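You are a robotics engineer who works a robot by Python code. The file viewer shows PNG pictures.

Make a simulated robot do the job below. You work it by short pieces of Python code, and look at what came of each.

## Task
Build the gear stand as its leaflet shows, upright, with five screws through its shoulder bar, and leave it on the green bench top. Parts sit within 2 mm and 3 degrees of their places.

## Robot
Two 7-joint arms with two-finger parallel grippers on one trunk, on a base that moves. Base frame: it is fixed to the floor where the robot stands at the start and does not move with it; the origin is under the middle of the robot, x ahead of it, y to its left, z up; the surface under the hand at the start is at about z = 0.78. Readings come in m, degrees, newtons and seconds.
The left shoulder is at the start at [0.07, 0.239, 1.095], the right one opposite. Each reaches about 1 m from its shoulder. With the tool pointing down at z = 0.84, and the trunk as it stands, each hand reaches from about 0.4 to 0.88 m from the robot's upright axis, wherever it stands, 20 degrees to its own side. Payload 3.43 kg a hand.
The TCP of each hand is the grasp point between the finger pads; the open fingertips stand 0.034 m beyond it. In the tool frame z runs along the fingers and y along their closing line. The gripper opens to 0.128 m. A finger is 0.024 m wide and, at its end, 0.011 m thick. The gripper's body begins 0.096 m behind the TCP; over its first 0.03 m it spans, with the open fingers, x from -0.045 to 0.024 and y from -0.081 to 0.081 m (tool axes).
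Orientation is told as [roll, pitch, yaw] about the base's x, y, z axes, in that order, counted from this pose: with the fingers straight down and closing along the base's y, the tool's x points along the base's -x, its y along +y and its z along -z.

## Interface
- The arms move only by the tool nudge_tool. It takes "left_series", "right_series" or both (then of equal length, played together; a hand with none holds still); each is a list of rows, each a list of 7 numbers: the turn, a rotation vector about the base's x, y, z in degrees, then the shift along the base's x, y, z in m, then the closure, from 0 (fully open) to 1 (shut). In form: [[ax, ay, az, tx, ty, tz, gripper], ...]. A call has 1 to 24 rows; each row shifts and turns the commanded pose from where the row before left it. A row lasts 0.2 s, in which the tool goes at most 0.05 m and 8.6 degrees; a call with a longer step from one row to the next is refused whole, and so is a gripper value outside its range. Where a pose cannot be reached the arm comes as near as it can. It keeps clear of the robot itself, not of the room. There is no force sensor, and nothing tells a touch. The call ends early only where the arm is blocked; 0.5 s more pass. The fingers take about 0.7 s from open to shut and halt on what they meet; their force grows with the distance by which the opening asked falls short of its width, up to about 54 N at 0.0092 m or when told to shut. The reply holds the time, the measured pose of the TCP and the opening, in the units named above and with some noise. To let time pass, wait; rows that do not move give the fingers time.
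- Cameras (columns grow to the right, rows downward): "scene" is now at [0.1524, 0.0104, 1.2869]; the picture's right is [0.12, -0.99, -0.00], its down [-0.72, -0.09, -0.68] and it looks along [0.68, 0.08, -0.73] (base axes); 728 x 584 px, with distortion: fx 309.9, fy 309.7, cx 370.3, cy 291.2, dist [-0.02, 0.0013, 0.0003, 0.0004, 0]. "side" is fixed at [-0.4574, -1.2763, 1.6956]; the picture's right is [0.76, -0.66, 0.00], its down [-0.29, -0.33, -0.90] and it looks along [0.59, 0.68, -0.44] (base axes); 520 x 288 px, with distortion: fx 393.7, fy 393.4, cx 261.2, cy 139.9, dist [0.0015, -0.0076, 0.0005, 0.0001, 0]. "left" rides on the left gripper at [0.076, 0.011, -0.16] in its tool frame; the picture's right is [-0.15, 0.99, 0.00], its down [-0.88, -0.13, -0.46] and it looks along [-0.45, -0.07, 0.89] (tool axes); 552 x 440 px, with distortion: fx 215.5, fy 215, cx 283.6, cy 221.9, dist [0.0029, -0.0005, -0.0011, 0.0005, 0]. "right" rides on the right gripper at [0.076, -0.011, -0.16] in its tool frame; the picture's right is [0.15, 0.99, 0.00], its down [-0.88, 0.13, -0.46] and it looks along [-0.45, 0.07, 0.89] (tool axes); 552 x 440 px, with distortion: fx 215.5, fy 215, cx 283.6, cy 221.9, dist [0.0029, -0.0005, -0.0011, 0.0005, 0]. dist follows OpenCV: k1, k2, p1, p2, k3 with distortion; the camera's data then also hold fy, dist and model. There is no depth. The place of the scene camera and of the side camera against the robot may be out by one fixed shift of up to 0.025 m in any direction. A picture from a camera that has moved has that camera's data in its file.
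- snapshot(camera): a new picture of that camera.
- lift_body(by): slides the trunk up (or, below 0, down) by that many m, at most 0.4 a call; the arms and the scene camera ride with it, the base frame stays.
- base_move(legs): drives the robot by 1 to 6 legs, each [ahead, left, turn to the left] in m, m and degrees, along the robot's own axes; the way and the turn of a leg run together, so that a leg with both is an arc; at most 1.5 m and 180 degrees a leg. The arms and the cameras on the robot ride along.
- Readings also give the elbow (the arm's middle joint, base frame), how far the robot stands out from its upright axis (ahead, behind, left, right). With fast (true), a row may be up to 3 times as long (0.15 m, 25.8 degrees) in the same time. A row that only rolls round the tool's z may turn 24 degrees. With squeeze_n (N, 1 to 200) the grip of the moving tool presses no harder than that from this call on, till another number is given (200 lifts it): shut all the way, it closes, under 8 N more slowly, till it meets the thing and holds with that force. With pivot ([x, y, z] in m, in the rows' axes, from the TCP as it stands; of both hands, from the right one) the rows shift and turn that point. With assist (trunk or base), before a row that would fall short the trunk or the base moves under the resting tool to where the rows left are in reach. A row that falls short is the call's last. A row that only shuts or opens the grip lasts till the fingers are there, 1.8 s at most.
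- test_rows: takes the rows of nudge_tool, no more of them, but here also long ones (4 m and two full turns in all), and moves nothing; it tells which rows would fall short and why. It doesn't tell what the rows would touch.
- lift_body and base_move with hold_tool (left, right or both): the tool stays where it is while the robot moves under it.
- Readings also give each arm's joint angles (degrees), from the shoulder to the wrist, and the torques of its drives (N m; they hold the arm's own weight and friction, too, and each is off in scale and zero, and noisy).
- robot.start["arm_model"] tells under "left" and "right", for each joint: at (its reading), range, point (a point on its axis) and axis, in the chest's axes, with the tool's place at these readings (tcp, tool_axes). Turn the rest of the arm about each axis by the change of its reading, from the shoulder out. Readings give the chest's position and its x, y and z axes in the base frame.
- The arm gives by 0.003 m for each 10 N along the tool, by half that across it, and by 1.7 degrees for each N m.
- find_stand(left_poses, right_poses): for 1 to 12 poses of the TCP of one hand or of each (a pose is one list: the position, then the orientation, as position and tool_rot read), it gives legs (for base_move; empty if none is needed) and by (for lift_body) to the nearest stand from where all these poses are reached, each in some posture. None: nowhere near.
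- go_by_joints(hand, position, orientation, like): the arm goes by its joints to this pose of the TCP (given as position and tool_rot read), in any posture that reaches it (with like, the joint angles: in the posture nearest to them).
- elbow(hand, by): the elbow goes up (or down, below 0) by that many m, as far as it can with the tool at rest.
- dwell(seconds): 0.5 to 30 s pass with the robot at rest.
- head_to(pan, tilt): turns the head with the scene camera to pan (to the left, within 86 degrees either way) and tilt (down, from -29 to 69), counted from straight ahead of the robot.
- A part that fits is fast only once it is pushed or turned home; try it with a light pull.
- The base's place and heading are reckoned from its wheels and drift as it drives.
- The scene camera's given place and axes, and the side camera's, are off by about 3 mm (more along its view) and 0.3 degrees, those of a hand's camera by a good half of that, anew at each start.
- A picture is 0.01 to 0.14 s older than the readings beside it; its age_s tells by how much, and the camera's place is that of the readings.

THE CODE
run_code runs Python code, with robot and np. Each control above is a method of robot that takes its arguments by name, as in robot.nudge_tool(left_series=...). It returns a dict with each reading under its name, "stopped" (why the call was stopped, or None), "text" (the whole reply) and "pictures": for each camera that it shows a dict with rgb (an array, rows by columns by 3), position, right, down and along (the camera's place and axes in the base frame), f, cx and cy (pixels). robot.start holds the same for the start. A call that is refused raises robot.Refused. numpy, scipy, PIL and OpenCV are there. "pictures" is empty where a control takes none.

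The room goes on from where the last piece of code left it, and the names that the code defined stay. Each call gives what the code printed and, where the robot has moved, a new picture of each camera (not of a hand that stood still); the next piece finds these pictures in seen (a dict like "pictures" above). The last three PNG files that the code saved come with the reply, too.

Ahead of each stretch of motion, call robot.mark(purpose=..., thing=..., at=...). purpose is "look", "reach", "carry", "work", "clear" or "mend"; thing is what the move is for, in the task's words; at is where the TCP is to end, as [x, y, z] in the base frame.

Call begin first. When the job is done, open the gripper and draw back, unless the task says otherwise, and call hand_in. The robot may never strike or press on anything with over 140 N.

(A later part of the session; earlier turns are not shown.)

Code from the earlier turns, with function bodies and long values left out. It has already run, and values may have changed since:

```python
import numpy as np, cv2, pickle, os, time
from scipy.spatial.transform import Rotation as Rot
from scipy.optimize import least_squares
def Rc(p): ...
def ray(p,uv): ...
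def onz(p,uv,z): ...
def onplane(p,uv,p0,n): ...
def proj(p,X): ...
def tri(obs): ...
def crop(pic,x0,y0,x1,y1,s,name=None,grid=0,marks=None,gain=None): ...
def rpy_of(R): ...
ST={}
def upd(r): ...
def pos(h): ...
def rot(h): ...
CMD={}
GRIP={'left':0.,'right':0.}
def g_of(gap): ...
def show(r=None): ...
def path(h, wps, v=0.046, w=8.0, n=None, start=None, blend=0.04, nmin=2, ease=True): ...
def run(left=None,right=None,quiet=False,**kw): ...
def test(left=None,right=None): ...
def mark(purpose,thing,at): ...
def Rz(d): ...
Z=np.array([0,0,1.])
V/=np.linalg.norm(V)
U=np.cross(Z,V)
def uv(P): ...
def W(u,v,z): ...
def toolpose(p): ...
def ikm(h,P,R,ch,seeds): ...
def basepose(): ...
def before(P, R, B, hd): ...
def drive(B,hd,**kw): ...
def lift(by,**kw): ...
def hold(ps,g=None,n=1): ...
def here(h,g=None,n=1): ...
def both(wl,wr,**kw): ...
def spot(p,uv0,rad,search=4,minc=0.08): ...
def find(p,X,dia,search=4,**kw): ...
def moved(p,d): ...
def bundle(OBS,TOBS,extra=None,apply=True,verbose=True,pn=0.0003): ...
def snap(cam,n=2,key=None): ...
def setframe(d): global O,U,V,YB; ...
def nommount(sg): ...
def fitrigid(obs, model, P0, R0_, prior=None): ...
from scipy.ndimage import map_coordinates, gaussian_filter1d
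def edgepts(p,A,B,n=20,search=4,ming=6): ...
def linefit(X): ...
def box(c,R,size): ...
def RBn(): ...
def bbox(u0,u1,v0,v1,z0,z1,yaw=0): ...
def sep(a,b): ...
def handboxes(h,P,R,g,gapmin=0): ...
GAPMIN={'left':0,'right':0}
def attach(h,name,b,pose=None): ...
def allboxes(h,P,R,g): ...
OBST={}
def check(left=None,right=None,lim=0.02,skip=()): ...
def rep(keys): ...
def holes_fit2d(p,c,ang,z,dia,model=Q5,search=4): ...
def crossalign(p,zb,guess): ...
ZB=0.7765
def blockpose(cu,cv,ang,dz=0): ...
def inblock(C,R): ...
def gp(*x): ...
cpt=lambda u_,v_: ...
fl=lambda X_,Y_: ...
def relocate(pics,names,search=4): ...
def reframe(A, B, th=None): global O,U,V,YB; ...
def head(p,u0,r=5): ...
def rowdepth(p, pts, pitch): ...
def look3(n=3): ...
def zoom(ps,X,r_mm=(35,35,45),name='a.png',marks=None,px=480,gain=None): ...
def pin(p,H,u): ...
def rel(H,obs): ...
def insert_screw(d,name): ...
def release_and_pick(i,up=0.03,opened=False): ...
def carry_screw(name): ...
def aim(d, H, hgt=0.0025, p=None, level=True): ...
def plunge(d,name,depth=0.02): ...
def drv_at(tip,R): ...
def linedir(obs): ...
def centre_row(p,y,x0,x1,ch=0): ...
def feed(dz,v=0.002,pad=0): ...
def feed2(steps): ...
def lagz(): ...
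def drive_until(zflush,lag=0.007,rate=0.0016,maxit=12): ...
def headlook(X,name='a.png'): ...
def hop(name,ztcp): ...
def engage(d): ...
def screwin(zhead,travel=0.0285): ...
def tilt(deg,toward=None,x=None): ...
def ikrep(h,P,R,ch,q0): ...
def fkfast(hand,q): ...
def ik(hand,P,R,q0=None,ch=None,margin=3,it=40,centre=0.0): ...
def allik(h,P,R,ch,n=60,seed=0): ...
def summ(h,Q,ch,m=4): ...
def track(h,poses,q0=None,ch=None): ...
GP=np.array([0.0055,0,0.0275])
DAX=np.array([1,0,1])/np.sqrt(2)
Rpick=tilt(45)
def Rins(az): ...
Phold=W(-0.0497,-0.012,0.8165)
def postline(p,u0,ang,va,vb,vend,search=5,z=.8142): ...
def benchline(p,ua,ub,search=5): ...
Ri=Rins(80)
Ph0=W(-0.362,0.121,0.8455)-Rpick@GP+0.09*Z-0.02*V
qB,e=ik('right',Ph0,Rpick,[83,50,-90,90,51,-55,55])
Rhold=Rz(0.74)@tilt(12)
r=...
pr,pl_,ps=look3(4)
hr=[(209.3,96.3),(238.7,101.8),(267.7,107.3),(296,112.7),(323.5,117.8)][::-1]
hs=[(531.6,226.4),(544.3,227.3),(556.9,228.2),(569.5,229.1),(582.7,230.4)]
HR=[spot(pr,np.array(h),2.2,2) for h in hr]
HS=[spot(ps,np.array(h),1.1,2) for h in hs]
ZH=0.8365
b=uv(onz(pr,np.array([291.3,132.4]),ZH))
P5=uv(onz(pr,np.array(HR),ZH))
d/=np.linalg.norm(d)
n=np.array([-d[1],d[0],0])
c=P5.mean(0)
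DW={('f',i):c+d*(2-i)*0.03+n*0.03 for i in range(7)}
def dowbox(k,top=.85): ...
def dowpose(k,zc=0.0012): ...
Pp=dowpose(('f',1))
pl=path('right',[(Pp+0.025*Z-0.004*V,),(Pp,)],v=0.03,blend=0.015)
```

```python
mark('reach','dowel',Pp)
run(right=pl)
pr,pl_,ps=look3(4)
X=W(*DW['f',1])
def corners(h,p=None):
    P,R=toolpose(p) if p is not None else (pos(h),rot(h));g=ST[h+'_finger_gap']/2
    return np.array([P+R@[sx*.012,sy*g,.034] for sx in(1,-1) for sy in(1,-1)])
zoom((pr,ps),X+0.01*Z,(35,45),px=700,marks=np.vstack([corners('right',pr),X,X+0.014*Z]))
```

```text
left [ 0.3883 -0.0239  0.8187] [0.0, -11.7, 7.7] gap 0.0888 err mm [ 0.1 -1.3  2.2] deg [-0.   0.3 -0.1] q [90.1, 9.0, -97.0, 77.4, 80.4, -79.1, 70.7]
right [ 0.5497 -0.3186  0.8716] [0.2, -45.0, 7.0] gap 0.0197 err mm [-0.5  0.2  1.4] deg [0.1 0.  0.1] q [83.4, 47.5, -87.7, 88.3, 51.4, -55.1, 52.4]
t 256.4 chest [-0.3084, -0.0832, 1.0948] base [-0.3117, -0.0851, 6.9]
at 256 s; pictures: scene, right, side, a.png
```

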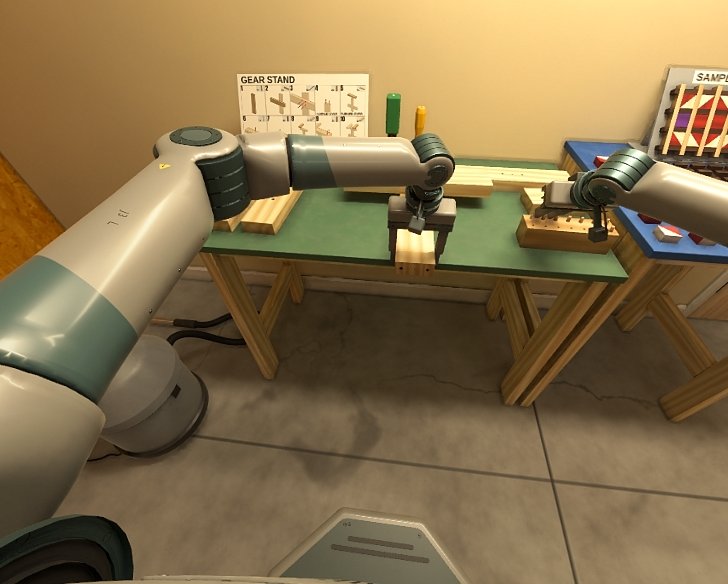

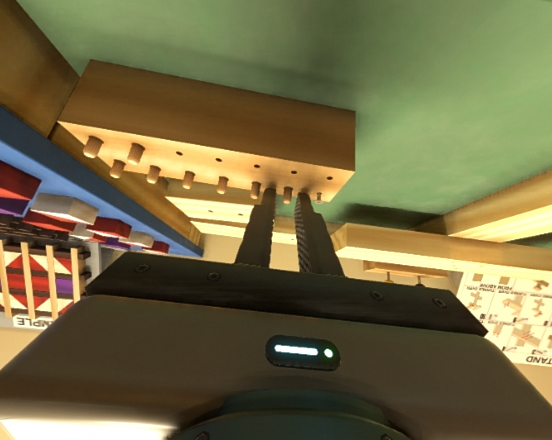

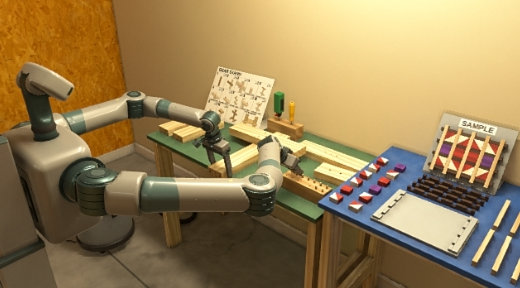

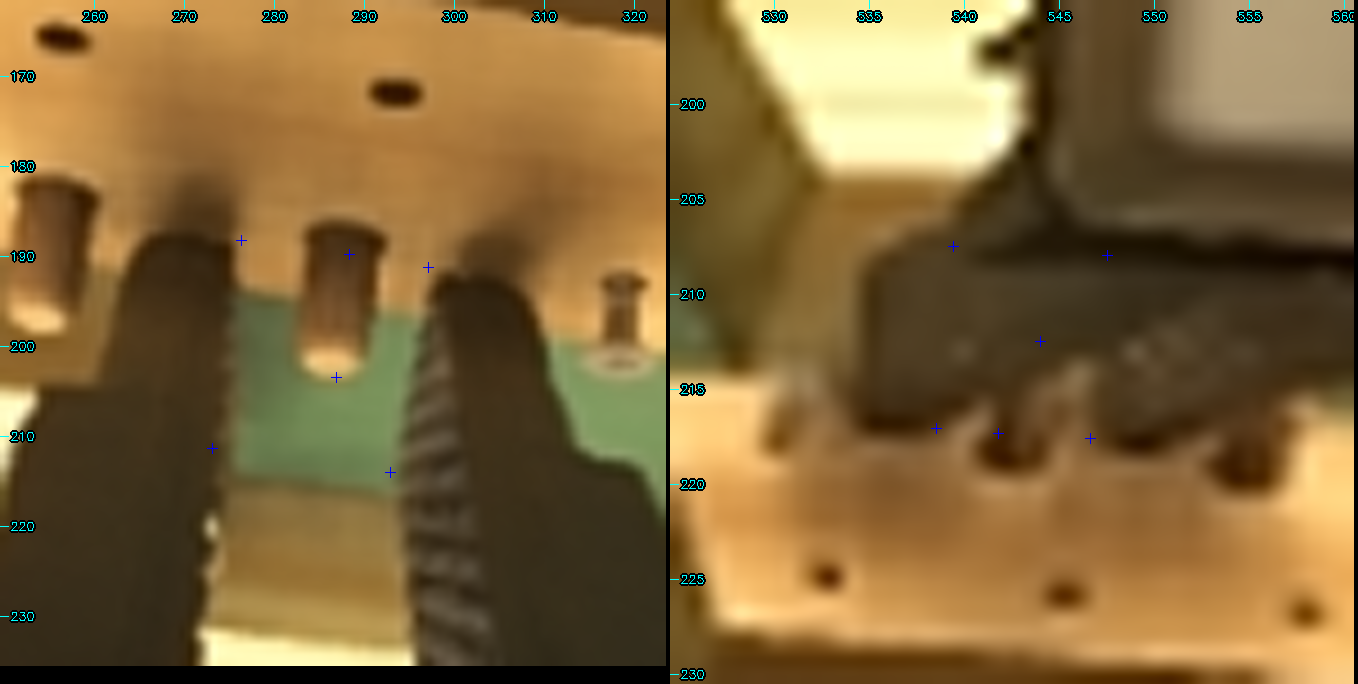

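```python
def holderfit(p,search=4):
    ks=range(5);mod=np.array([W(*(DW['f',i]-n_*0.03)) for i in ks]);obs=[]
    for i in ks:
        u=spot(p,proj(p,mod[i]),2.2,search)
        if u is not None: obs.append((mod[i],u))
    s=least_squares(lambda x:np.concatenate([proj(p,m+x)-u for m,u in obs]),np.zeros(3),x_scale=1e-3)
    print('holder shift u,v,z mm',(np.array([s.x@U,s.x@V,s.x[2]])*1e3).round(1),len(obs),np.abs(s.fun).max().round(2));return s.x
n_=n.copy()
dh=holderfit(pr)
P,R=toolpose(pr);cn=P+R@[.012,0,.034];e=cn-(X+dh);print('corner - hole',np.array([e@U,e@V,e[2]])*1e3)
```

```text
holder shift u,v,z mm [-0.5 -0.4 -1.4] 5 0.25
corner - hole [-1.024  -0.2617  1.9137]
at 256 s; pictures: none, as the robot has not moved
```

```python
P1=CMD['right'][0]+0.001*U-0.0006*Z
pl=[(P1,Rpick,g_of(0.016)),(P1,Rpick,1)]
run(right=pl,squeeze_n=200)
GAPMIN['right']=0.008
OBST.pop('dwf1')
Hl=W(-0.02,-0.0498,0.7955)
mark('carry','dowel',Hl-0.012*V-Ri@GP)
pl=path('right',[(P1+0.05*Z,)],v=0.02)
run(right=pl)
pr,pl_,ps=look3(4)
P,R=toolpose(pr);G=P+R@GP
zoom((pr,ps),G-0.01*Z,(45,45),px=700,marks=np.array([G+R@DAX*t for t in(-.005,0,.01,.02,.03,.04)]))
```

```text
left [ 0.3883 -0.024   0.8187] [0.0, -11.6, 7.7] gap 0.0888 err mm [ 0.1 -1.4  2.2] deg [-0.1  0.4 -0.1] q [90.1, 8.9, -97.0, 77.3, 80.4, -79.1, 70.7]
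right [ 0.5493 -0.3183  0.8715] [0.2, -45.3, 7.0] gap 0.006 err mm [-0.8 -0.5  1.9] deg [ 0.2 -0.3  0.1] q [83.3, 47.5, -87.6, 88.5, 50.8, -55.1, 52.8]
t 257.1 chest [-0.3086, -0.0832, 1.0948] base [-0.3117, -0.0851, 6.9]
left [ 0.3885 -0.0239  0.8187] [0.1, -11.6, 7.7] gap 0.0888 err mm [ 0.3 -1.3  2.2] deg [ 0.   0.4 -0.1] q [90.1, 9.0, -97.0, 77.4, 80.4, -79.1, 70.7]
right [ 0.5499 -0.3179  0.919 ] [0.2, -45.0, 6.9] gap 0.006 err mm [-0.2 -0.1 -0.6] deg [ 0.1  0.  -0. ] q [86.8, 47.7, -85.7, 89.0, 55.0, -59.1, 49.8]
t 258.5 chest [-0.3081, -0.0832, 1.0948] base [-0.3117, -0.0851, 6.9]
at 259 s; pictures: scene, right, side, a.png
```

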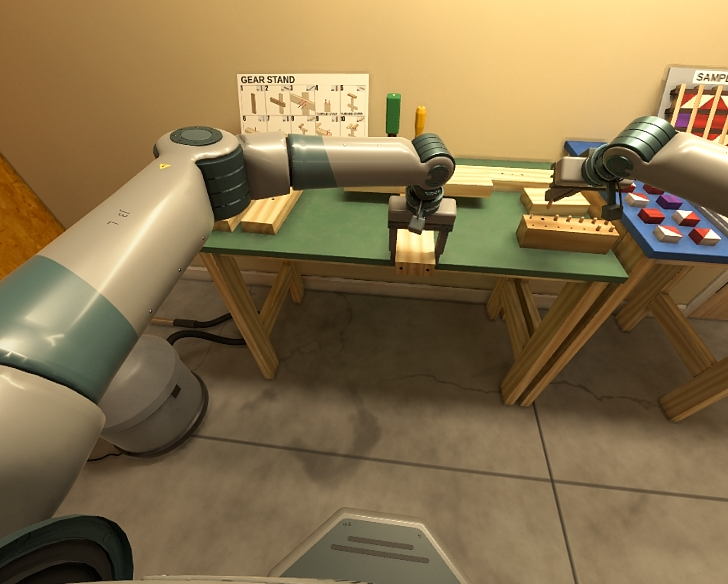

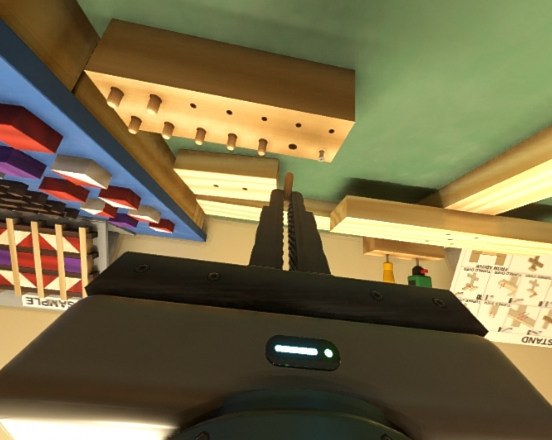

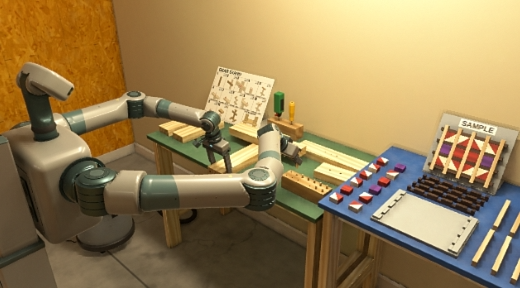

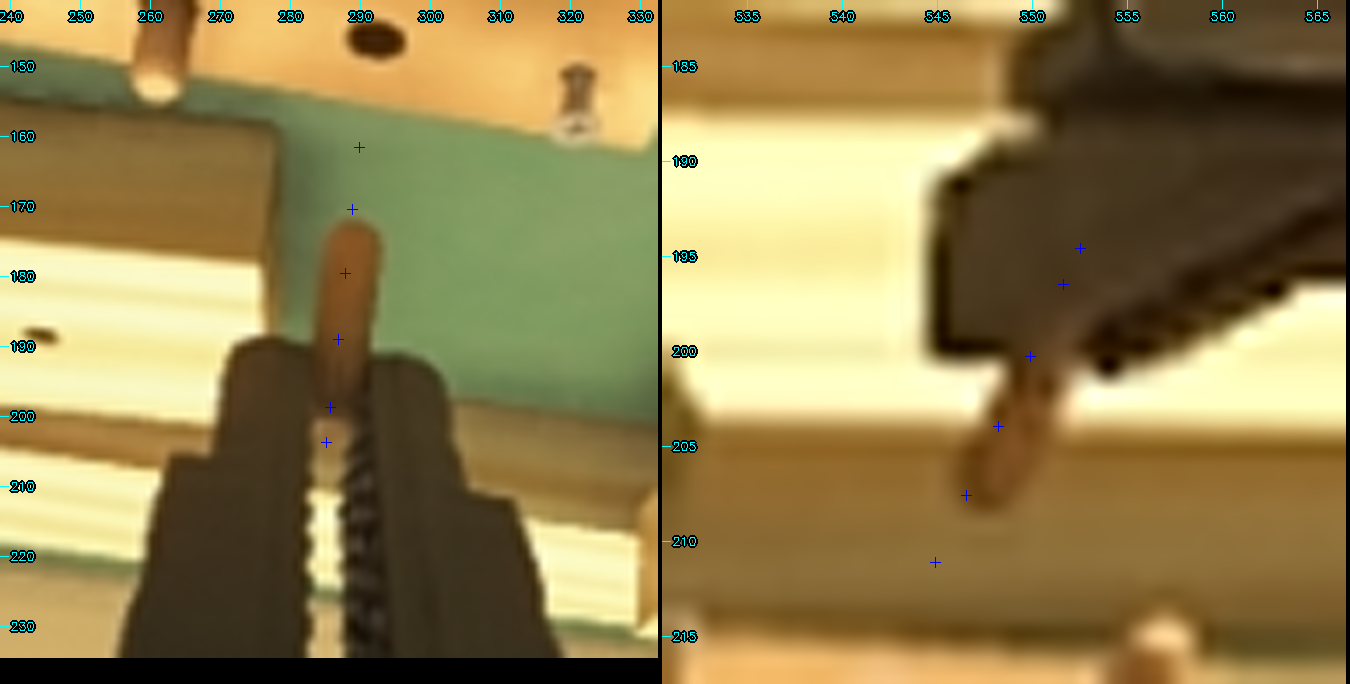

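```python
TIP=GP+0.027*DAX
u0,ve,an=postline(pl_,-0.05,0.76,-0.045,0.06,-0.05)
PA=an
def postaxes(an): R=Rz(an);return R@U,R@V
Up,Vp=postaxes(0.74)
E0=W(u0,ve,0.7955)
for s in(1,-1):
    H=E0+s*0.03*Up
    a=spot(pl_,proj(pl_,H),3,3);b=spot(ps,proj(ps,H),2,3);print(a,b,uv(onplane(pl_,a,E0,Vp)),uv(onplane(ps,b,E0,Vp)),uv(tri([(pl_,a),(ps,b)])[0]))
Ri=Rz(0.74)@Rins(80)
Hl=E0+0.03*Up
attach('right','dowel',box(CMD['right'][0]+Rpick@(GP+0.012*DAX),RBn(),[.008,.008,.03]))
Pi=Hl-0.005*Vp-Ri@TIP
Rm=Rot.from_rotvec(0.55*Rot.from_matrix(Ri@Rpick.T).as_rotvec()).as_matrix()@Rpick
pl=path('right',[(W(-0.24,-0.09,0.885),Rm),(Pi-0.035*Vp,Ri),(Pi,)],blend=0.03)
check(right=pl,lim=0.03);Q=track('right',pl);test(right=pl)
zoom((pl_,ps),E0,(60,60),px=700,marks=np.array([E0,Hl,E0-.03*Up]))
```

```text
left post end u -0.0506 v -0.0494 width 0.0891 ang [0.44 0.5 ] [24, 24]
[313.5652 159.8233] [400.6514 267.8667] [-0.0209 -0.0498  0.7954] [-0.0216 -0.0498  0.7939] [-0.0211 -0.0491  0.7935]
[239.709  171.2358] [427.0693 269.5937] [-0.0808 -0.049   0.795 ] [-0.0816 -0.049   0.7937] [-0.0816 -0.048   0.7927]
rows 19 near: r.dowel/post 2@18, r.dowel/dwf0 20@1, r.tip-1/post 20@18, r.tip+1/post 20@18, r.dowel/dwf2 24@0, r.dowel/holder 26@3
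right max err 0.0002 at 18 end [  71.   39. -111.  116.  -44.  -42.   17.] min [  68.   39. -112.   91.  -44.  -58.   16.] max [ 86.  60. -86. 133.  52. -42.  52.] step 8.0
every row is in reach
at 259 s; pictures: scene, side, a.png
```

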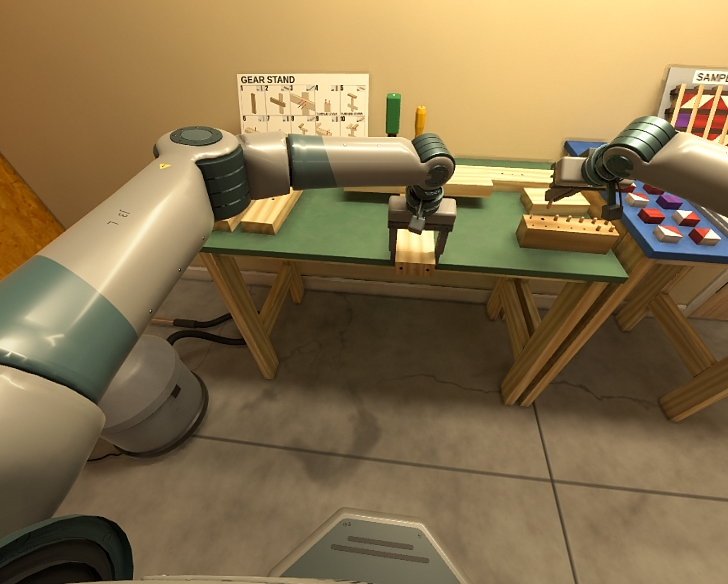

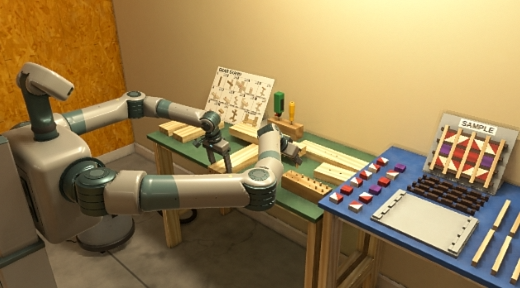

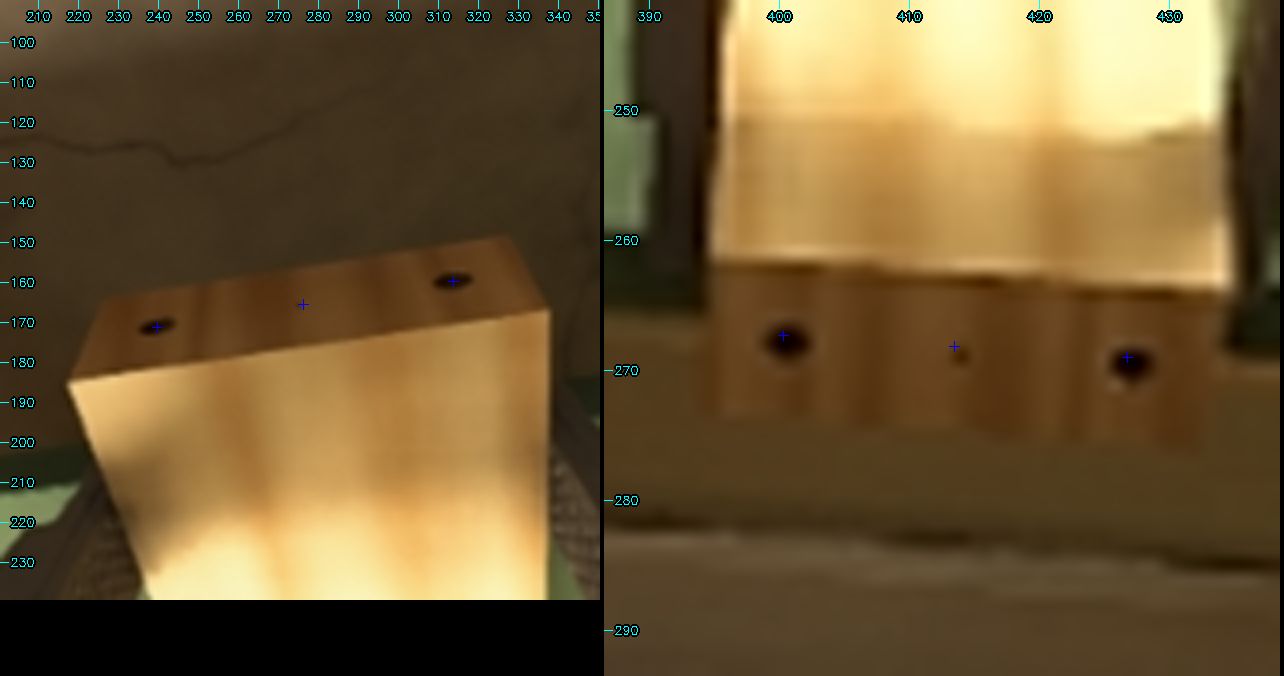

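```python
Up,Vp=postaxes(0.6);Ri=Rz(0.6)@Rins(80)
Hl=E0+0.03*Up-0.0004*U
Pi=Hl-0.006*Vp-Ri@TIP
pl=path('right',[(W(-0.24,-0.09,0.885),Rm),(Pi-0.035*Vp,Ri),(Pi,)],blend=0.03)
run(right=pl)
pr,pl_,ps=look3(4)
P,R=toolpose(pr)
zoom((pr,pl_,ps),Hl-0.01*Vp,(30,30,40),px=560,marks=np.array([Hl,P+R@TIP]),gain=.7)
```

```text
left [ 0.3884 -0.0241  0.8187] [0.1, -11.6, 7.7] gap 0.0888 err mm [ 0.2 -1.5  2.2] deg [ 0.   0.4 -0.1] q [89.8, 8.8, -97.1, 77.1, 80.2, -78.9, 70.6]
right [ 0.2931 -0.0209  0.797 ] [-82.8, 7.0, 143.3] gap 0.006 err mm [-0.3  0.6 -1.2] deg [-0.   0.1  0.2] q [70.6, 38.6, -111.8, 116.8, -44.3, -42.8, 17.1]
t 262.9 chest [-0.3084, -0.083, 1.0975] base [-0.3117, -0.0851, 6.9]
at 263 s; pictures: scene, right, side, a.png
```

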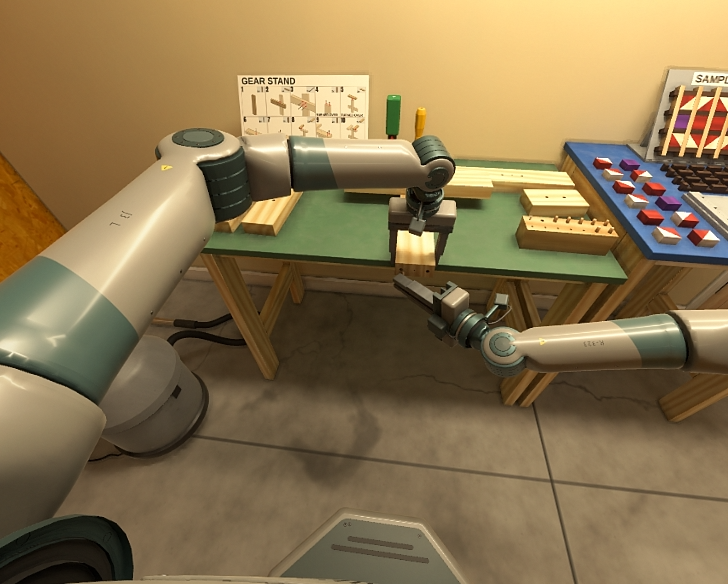

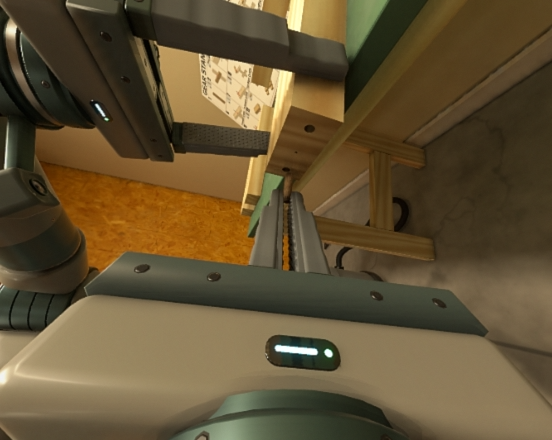

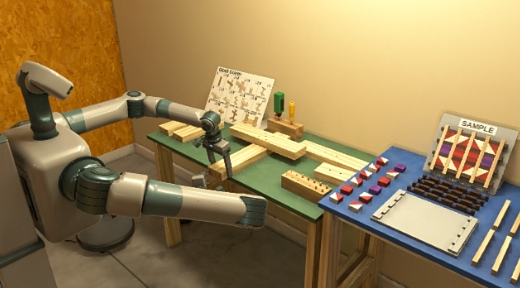

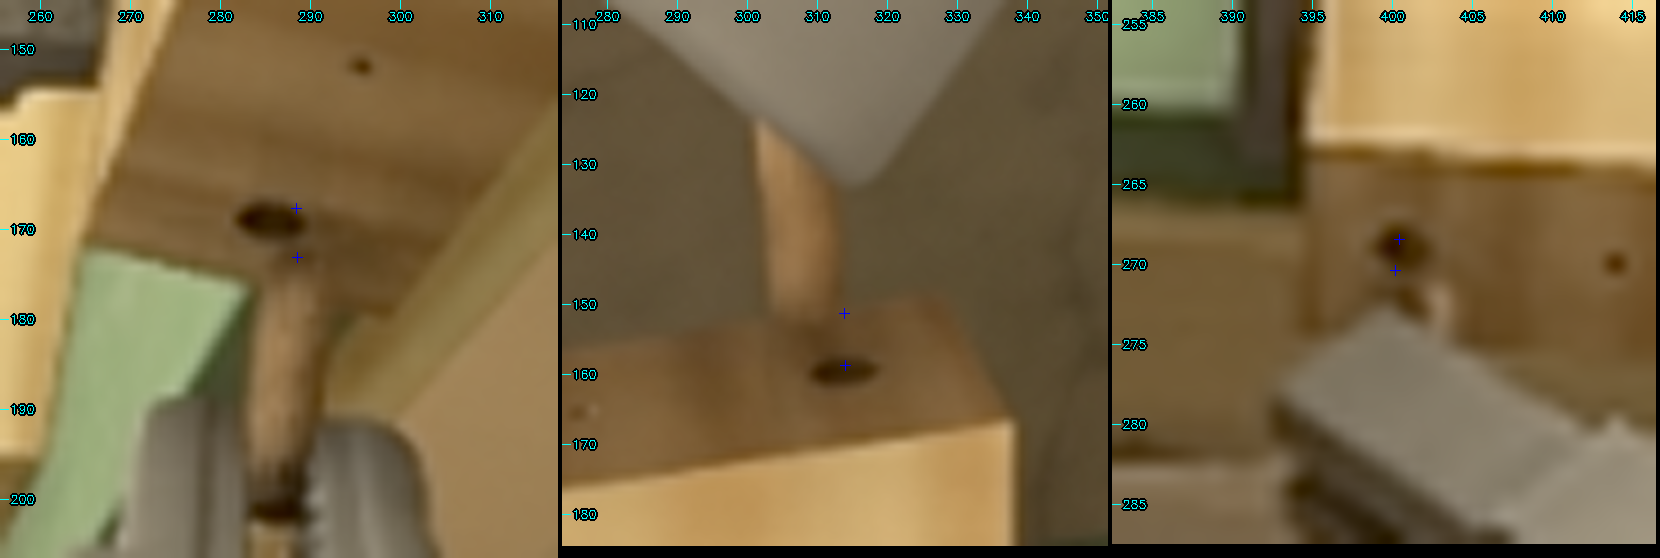

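```python
def midline(p,a,b,hw,n=9,search=1.5):
    # centre line of a rod seen from pixel a to pixel b, half width hw px
    im=(p['rgb'].astype(np.float32)/255)**1.5*255;a=np.array(a,float);b=np.array(b,float);d=(b-a)/np.linalg.norm(b-a);nn=np.array([-d[1],d[0]])
    s=np.arange(-hw-search-2,hw+search+2.01,.125);C=[];Wd=[]
    for t in np.linspace(0,1,n):
        c=a+t*(b-a);pr_=0
        for o in(-.7,0,.7):
            q=c+o*d+s[:,None]*nn;pr_=pr_+np.stack([map_coordinates(im[...,k],[q[:,1],q[:,0]],order=3) for k in range(3)],1)
        g=np.linalg.norm(gaussian_filter1d(pr_,4,axis=0,order=1,mode='nearest'),axis=1);e=[]
        for sg in(-1,1):
            m=np.abs(s-sg*hw)<=search;e.append(s[m][g[m].argmax()])
        C.append(c+nn*np.mean(e));Wd.append(e[1]-e[0])
    C=np.array(C);t=np.linspace(0,1,n);k=np.polyfit(t,C,1)
    print('  midline',k[1].round(2),(k[0]+k[1]).round(2),'width',np.round(Wd,1),'res',np.abs(C-np.outer(t,k[0])-k[1]).max().round(2));return k[1],k[0]+k[1]
def entry(H,ax,obs):
    # obs: (picture, hole pixel, a, b); gives where the rod's axis meets the face, less the hole, and the rod's direction
    A=[ax];B=[ax@H];N=[]
    for p,h,a,b in obs:
        q=pin(p,H,h);nrm=np.cross(ray(q,a)[0],ray(q,b)[0]);nrm/=np.linalg.norm(nrm);A.append(nrm);B.append(nrm@q['position']);N.append(nrm)
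    X=np.linalg.lstsq(np.array(A),np.array(B),rcond=None)[0];dr=np.linalg.svd(np.array(N))[2][-1];dr*=np.sign(dr@ax);d=X-H
    print('entry-hole u,v,z mm',(np.array([d@U,d@V,d[2]])*1e3).round(1),'axis off deg u,v,z',np.degrees(np.array([(dr-ax)@U,(dr-ax)@V,(dr-ax)[2]])).round(1));return d,dr
h1=spot(pr,np.array([285.7,169]),3,2);h2=spot(pl_,np.array([313.7,159.7]),3,2);print(h1,h2)
m1=midline(pr,(287,187),(288,178),3.9);m2=midline(pl_,(307.2,135),(308.2,150),5)
entry(Hl,Vp,[(pr,h1,*m1),(pl_,h2,*m2)])
d=rel(Hl,[(pr,h1,(288.4,173.4)),(pl_,h2,(308.4,152.5))])
print(proj(pr,np.array([P+R@(GP+t*DAX) for t in(.012,.022,.027)])))
print(proj(pl_,np.array([P+R@(GP+t*DAX) for t in(.012,.022,.027)])))
```

```text
[285.9646 169.4348] [313.2963 159.3791]
  midline [287.47 187.05] [286.64 177.85] width [8.2 8.2 5.9 6.  6.  6.  5.9 7.8 7.9] res 0.47
  midline [306.97 135.02] [307.69 150.03] width [8.4 8.9 8.9 8.9 9.2 8.4 8.5 8.4 8.4] res 0.37
entry-hole u,v,z mm [-4.2  0.   1.6] axis off deg u,v,z [-3.  -1.3 11.7]
tip-hole u,v,z mm [-3.2 -5.4 -2.1] [array([-0.01, -0.12]), array([ 0.05, -0.15])]
[[287.0303 187.0767]
 [288.0766 177.7172]
 [288.5884 173.1402]]
[[312.5361 131.3201]
 [313.3876 144.8669]
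 [313.79   151.2609]]
at 263 s; pictures: none, as the robot has not moved
```

```python
mR=(np.array([287.3,187.08]),np.array([288.35,177.72]))
d,dr=entry(Hl,Vp,[(pr,h1,*mR),(pl_,h2,(307.3,135),(308.2,150))])
P1=CMD['right'][0]-d+0.0028*Vp
run(right=path('right',[(P1,)]))
pr,pl_,ps=look3(4)
P,R=toolpose(pr)
zoom((pr,pl_),Hl-0.006*Vp,(18,18),px=700,gain=.7)
```

```text
entry-hole u,v,z mm [-3.3  0.  -2.5] axis off deg u,v,z [-1.1  0.   0.2]
left [ 0.3885 -0.024   0.8188] [0.1, -11.5, 7.6] gap 0.0888 err mm [ 0.3 -1.4  2.3] deg [ 0.   0.5 -0.2] q [89.8, 8.8, -97.1, 77.0, 80.3, -79.0, 70.5]
right [ 0.2955 -0.0187  0.7993] [-82.8, 6.9, 143.3] gap 0.006 err mm [-0.2 -0.9 -1.4] deg [0.  0.2 0.2] q [70.8, 38.3, -111.6, 116.7, -43.7, -42.9, 16.9]
t 263.7 chest [-0.3086, -0.0829, 1.0976] base [-0.3117, -0.0851, 6.9]
at 264 s; pictures: scene, right, side, a.png
```

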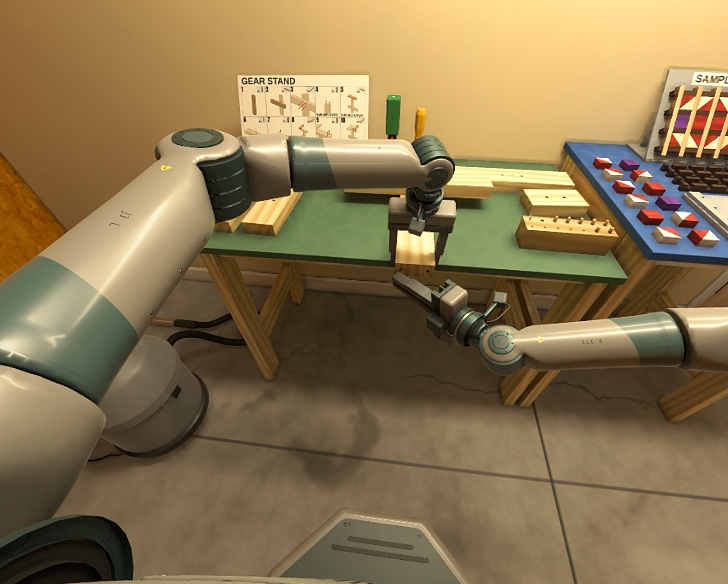

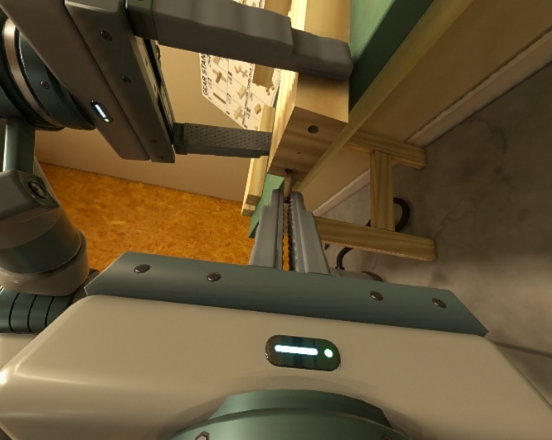

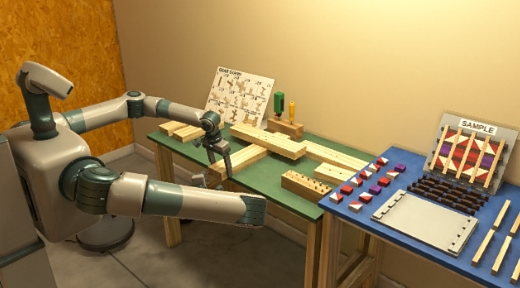

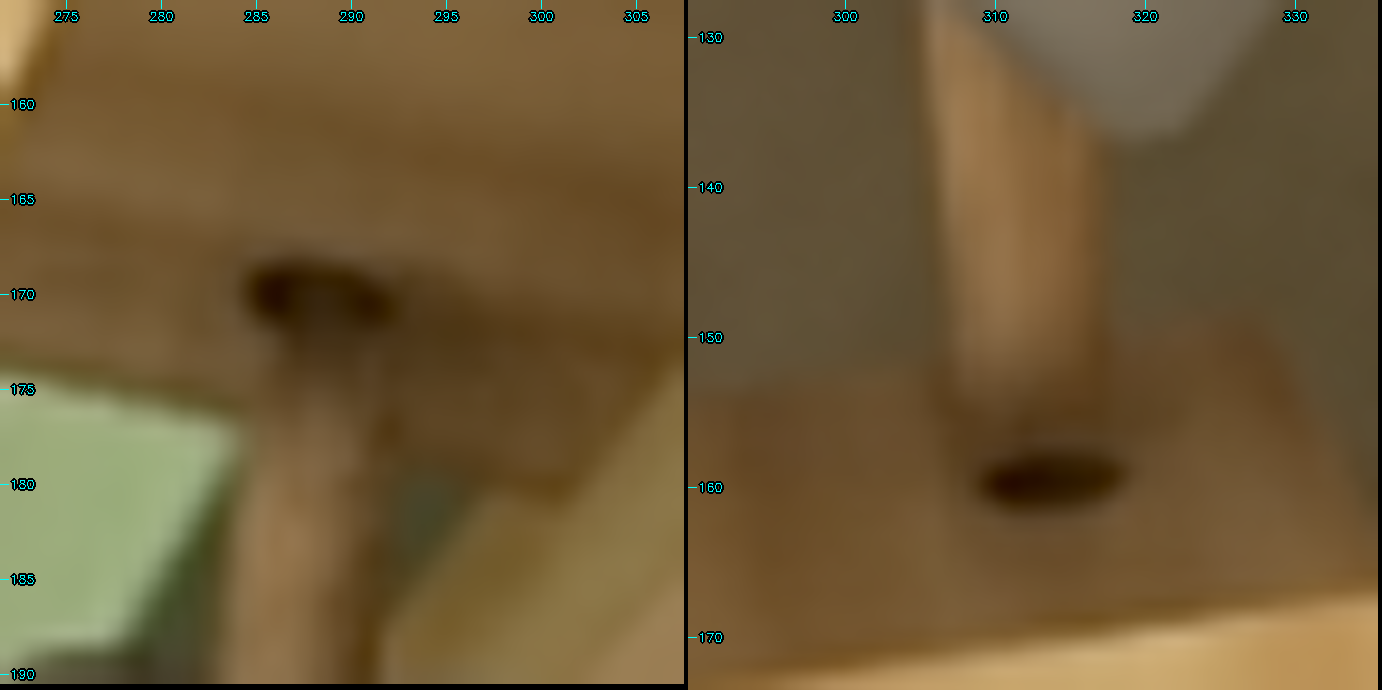

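```python
h1=np.array([288.4,170.0]);h2=spot(pl_,np.array([313.7,159.7]),3,2);print(h2)
d,dr=entry(Hl,Vp,[(pr,h1,*mR),(pl_,h2,(311.7,140),(312.2,150))])
def lagv(h,ax): return float((CMD[h][0]-pos(h))@ax)
def tq(h): return np.array(ST[h+'_joint torques'])
def rep2(ax,h='right'):
    o='left' if h=='right' else 'right';e=pos(h)-CMD[h][0]
    print('t',ST['clock'],'tcp',uv(pos(h)).round(4),'lag uvz',(-np.array([e@U,e@V,e[2]])*1e3).round(1),'gap',ST[h+'_finger_gap'],'rot',np.degrees(Rot.from_matrix(rot(h)@CMD[h][1].T).as_rotvec()).round(1),'other',uv(pos(o)).round(4),'tq',tq(h))
rep2(Vp)
P1=CMD['right'][0]-d
mark('work','dowel into the post',P1+0.018*Vp)
run(right=path('right',[(P1+0.0005*Vp,),(P1+0.009*Vp,)],v=0.003,blend=0.0005),quiet=True);rep2(Vp)
pr,pl_,ps=look3(4)
zoom((pr,pl_),Hl-0.006*Vp,(22,22),px=700,gain=.7)
```

```text
[313.3025 158.9893]
entry-hole u,v,z mm [-0.4  0.  -0.7] axis off deg u,v,z [-1.   0.   0.1]
t 263.7 tcp [-0.0345 -0.1035  0.7993] lag uvz [0.9 0.3 1.4] gap 0.006 rot [0.  0.2 0.2] other [-0.0512 -0.0119  0.8188] tq [23.19 -0.44  8.33  4.24 -0.81 -0.38  0.07]
t 265.5 tcp [-0.033  -0.0947  0.8   ] lag uvz [-0.   0.5  1.4] gap 0.006 rot [0.1 0.1 0.3] other [-0.0515 -0.0115  0.8187] tq [23.8   1.12  7.91  1.83 -0.55 -1.02  0.24]
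at 266 s; pictures: scene, right, side, a.png
```

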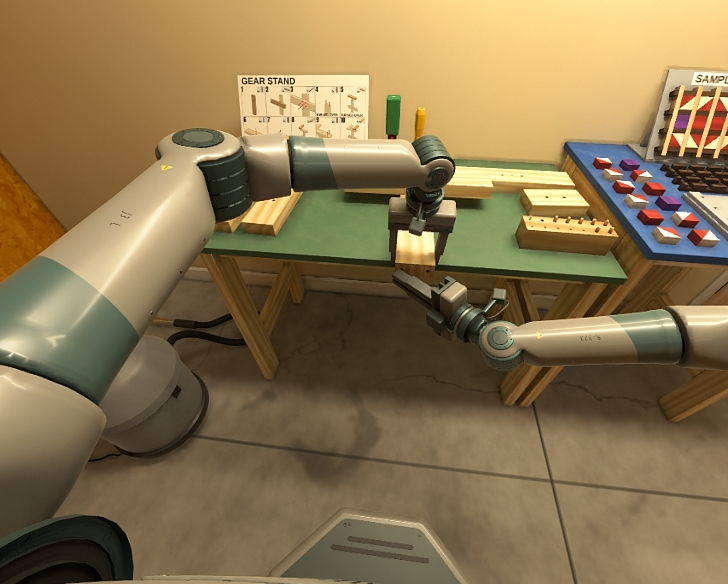

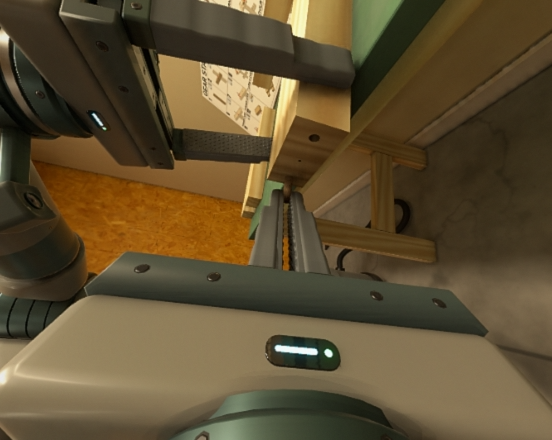

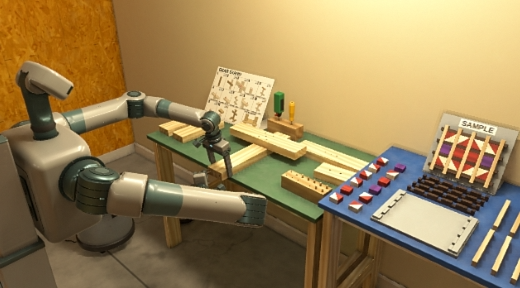

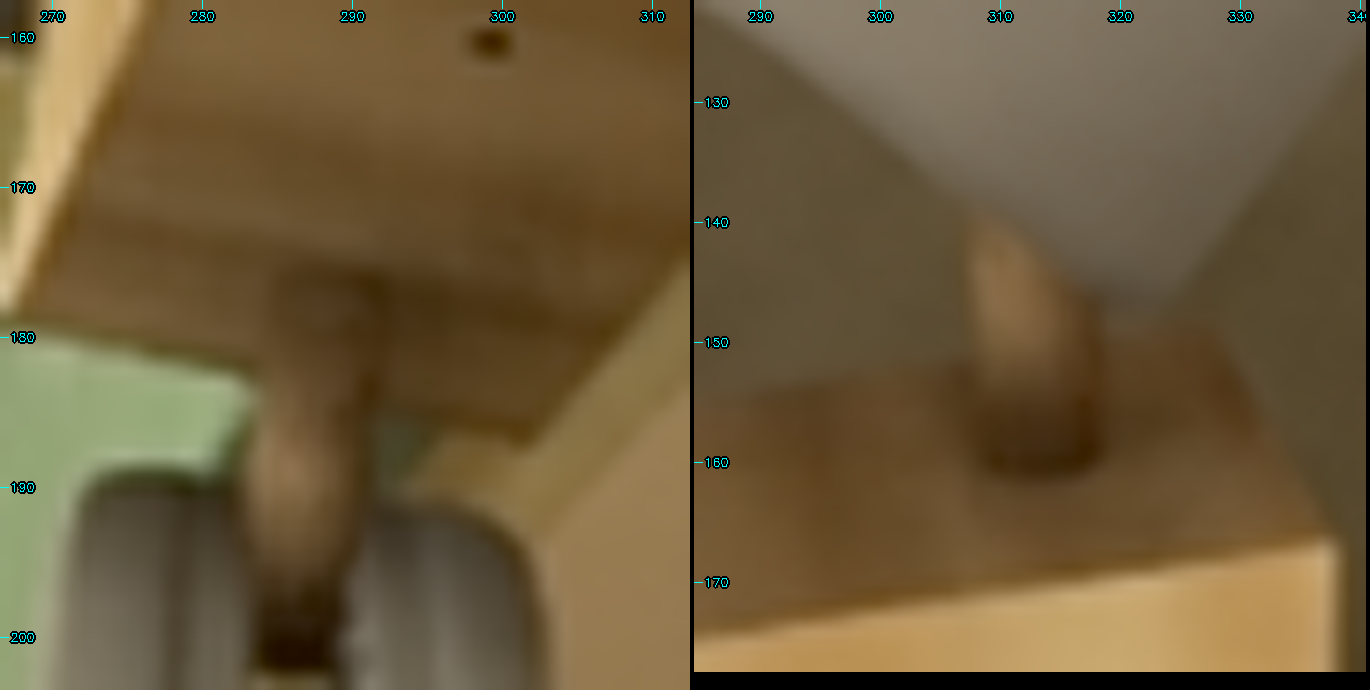

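```python
P2=CMD['right'][0]
run(right=path('right',[(P2+0.016*Vp,)],v=0.004),quiet=True);rep2(Vp)
pr,pl_,ps=look3(4)
zoom((pr,pl_),Hl-0.006*Vp,(25,25),px=700,gain=.7)
```

```text
t 267.1 tcp [-0.0309 -0.0848  0.8016] lag uvz [-2.   6.7 -0.2] gap 0.006 rot [0.1 0.3 1. ] other [-0.0484 -0.0078  0.818 ] tq [27.08  4.54 11.48 -5.03  0.37 -3.3   0.11]
at 267 s; pictures: scene, right, left, side, a.png
```

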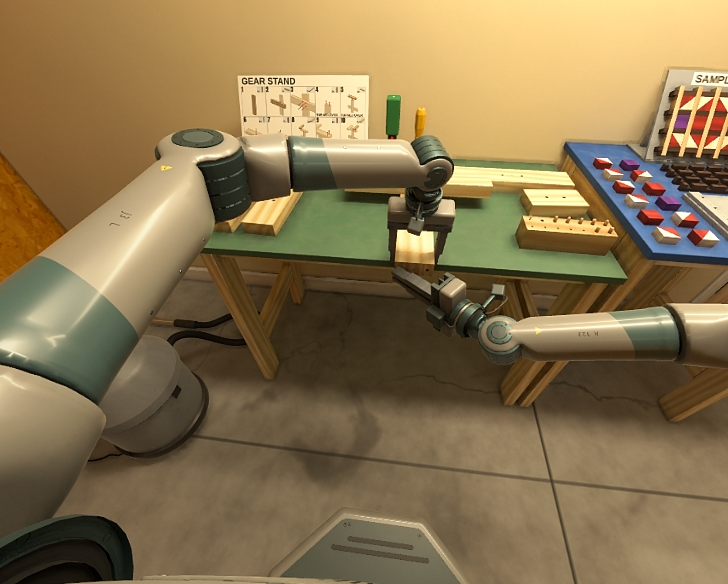

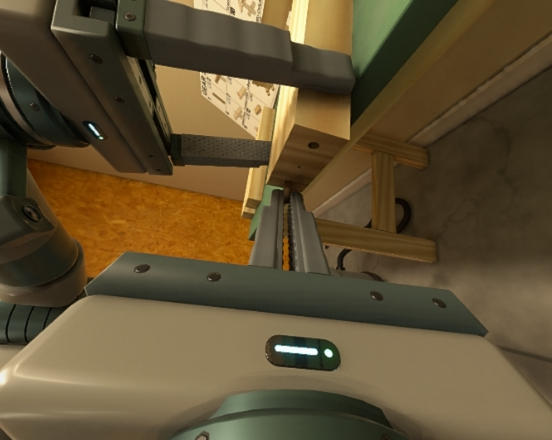

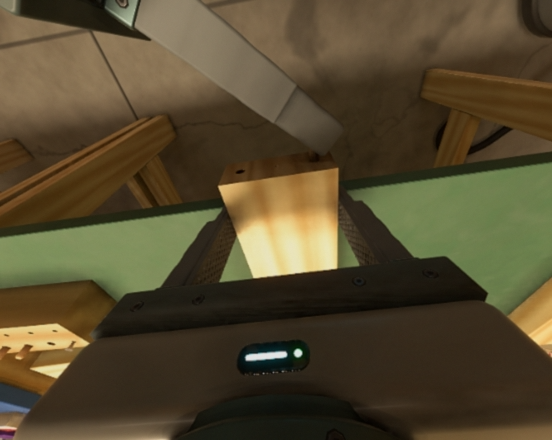

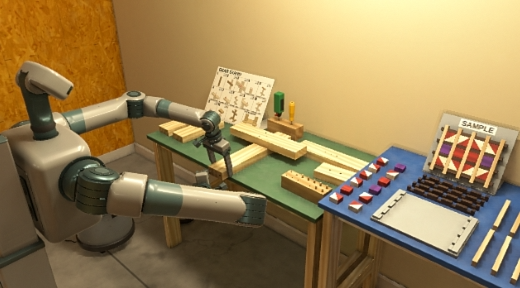

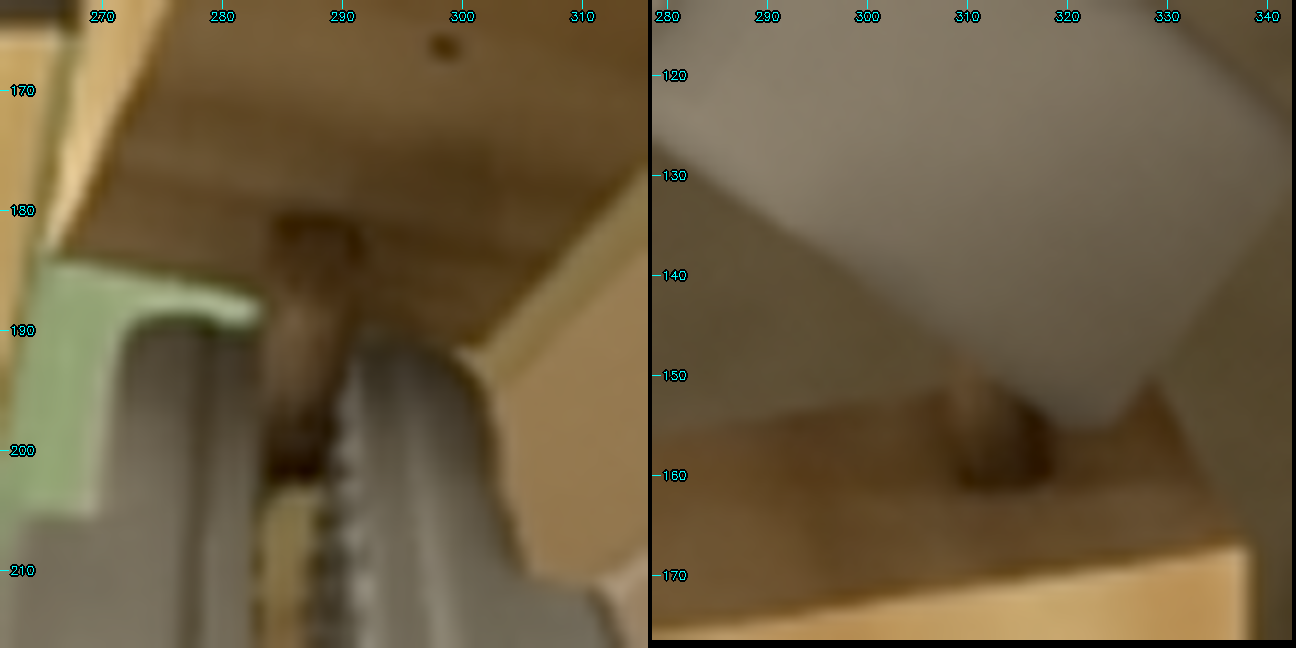

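```python
def facet(p,H,s):
    # how far along the dowel's axis (from GP) the face lies, from the pilot hole and the other dowel hole
    u=spot(p,H,1.2,3);P,R=toolpose(p);ax=R@DAX;G=P+R@GP
    f=lambda x:proj(p,G+x[0]*ax+s*0.03*Up+x[1]*Z)-u
    x=least_squares(f,[.02,0],x_scale=1e-3).x;print('pilot',u.round(2),'face at t mm',(x*1e3).round(1),'-> in',round(27-x[0]*1e3,1));return x
facet(pr,np.array([298.5,166.4]),-1)
PL0=CMD['left'][0].copy();P3=CMD['right'][0]
run(**both([(PL0-0.005*Vp,)],[(P3+0.005*Vp-0.001*U,)],v=0.0025),quiet=True);rep2(Vp)
pr,pl_,ps=look3(4);facet(pr,np.array([298.5,169]),-1)
zoom((pr,pl_),Hl-0.006*Vp,(25,25),px=700,gain=.7)
```

```text
pilot [298.72 166.51] face at t mm [17.4 -0.5] -> in 9.6
t 268.3 tcp [-0.0325 -0.0833  0.8012] lag uvz [-1.3 10.1  0.2] gap 0.006 rot [0.1 0.3 1.5] other [-0.0479 -0.0081  0.818 ] tq [28.2   6.04 11.82 -7.88  0.86 -4.21  0.11]
pilot [298.1 170. ] face at t mm [14.2 -0.4] -> in 12.8
at 269 s; pictures: scene, right, side, a.png
```

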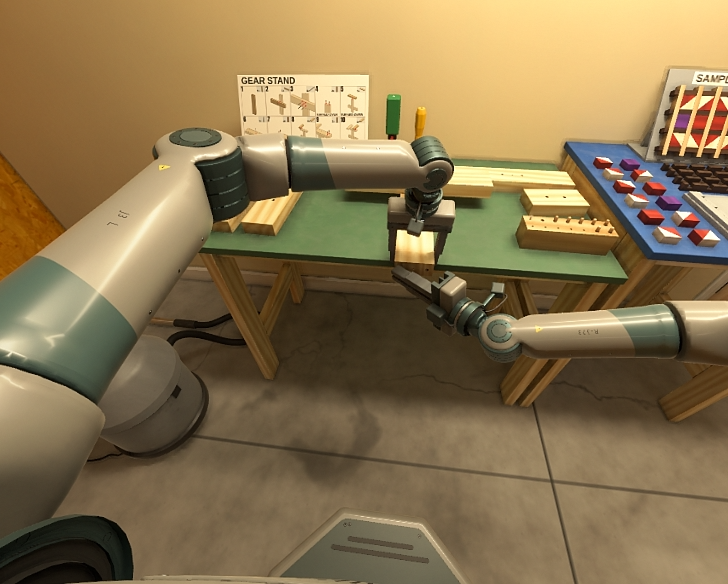

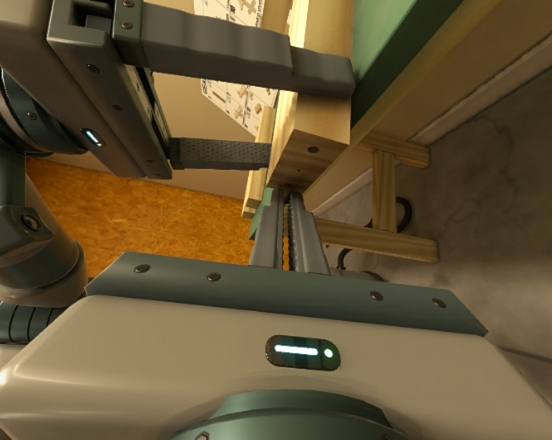

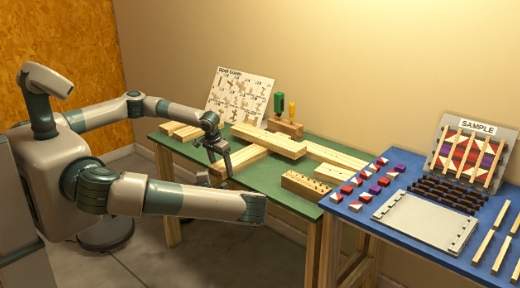

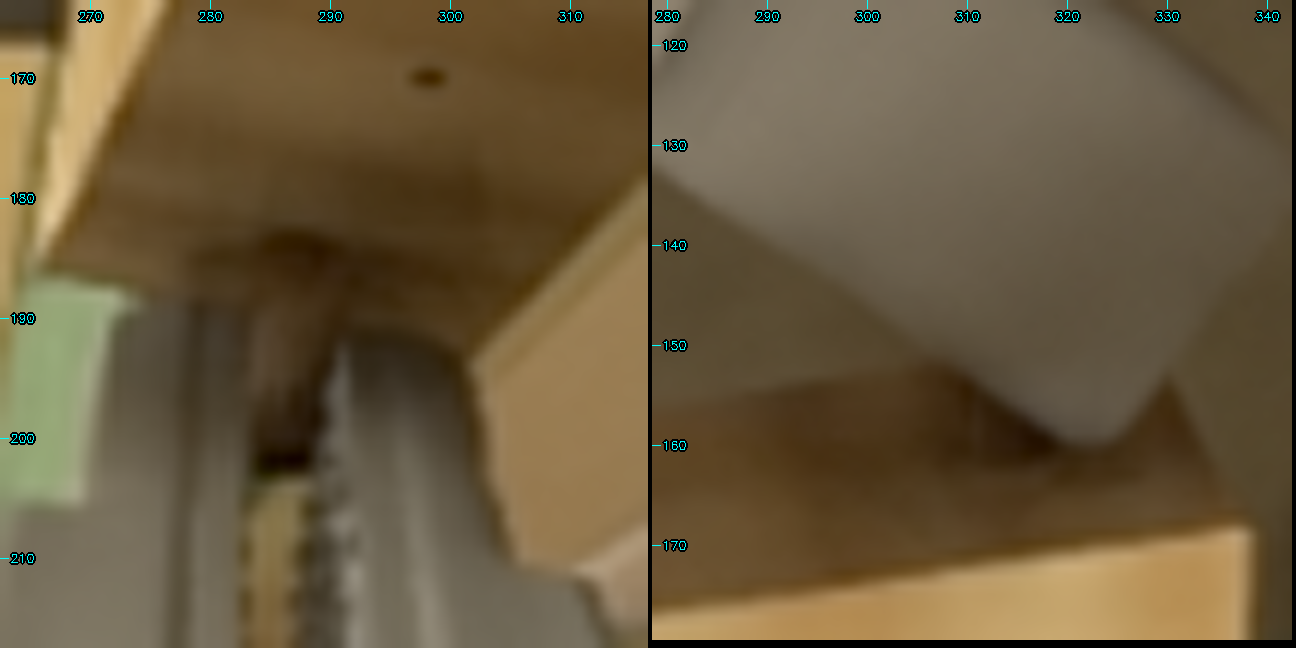

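```python
run(**both([(CMD['left'][0]-0.005*Vp,)],[(CMD['right'][0]+0.005*Vp-0.001*U,)],v=0.0025),quiet=True);rep2(Vp)
pr,pl_,ps=look3(4);facet(pr,np.array([298.0,171.5]),-1)
zoom((pr,pl_),Hl-0.006*Vp,(25,25),px=700,gain=.6)
```

```text
t 269.5 tcp [-0.0328 -0.0806  0.801 ] lag uvz [-2.  12.5  0.4] gap 0.006 rot [0.3 0.4 1.6] other [-0.049  -0.0107  0.8185] tq [ 29.3    7.13  12.75 -11.19   1.32  -5.19  -0.06]
pilot [297.56 174.43] face at t mm [10.2 -0.2] -> in 16.8
at 270 s; pictures: scene, side, a.png
```

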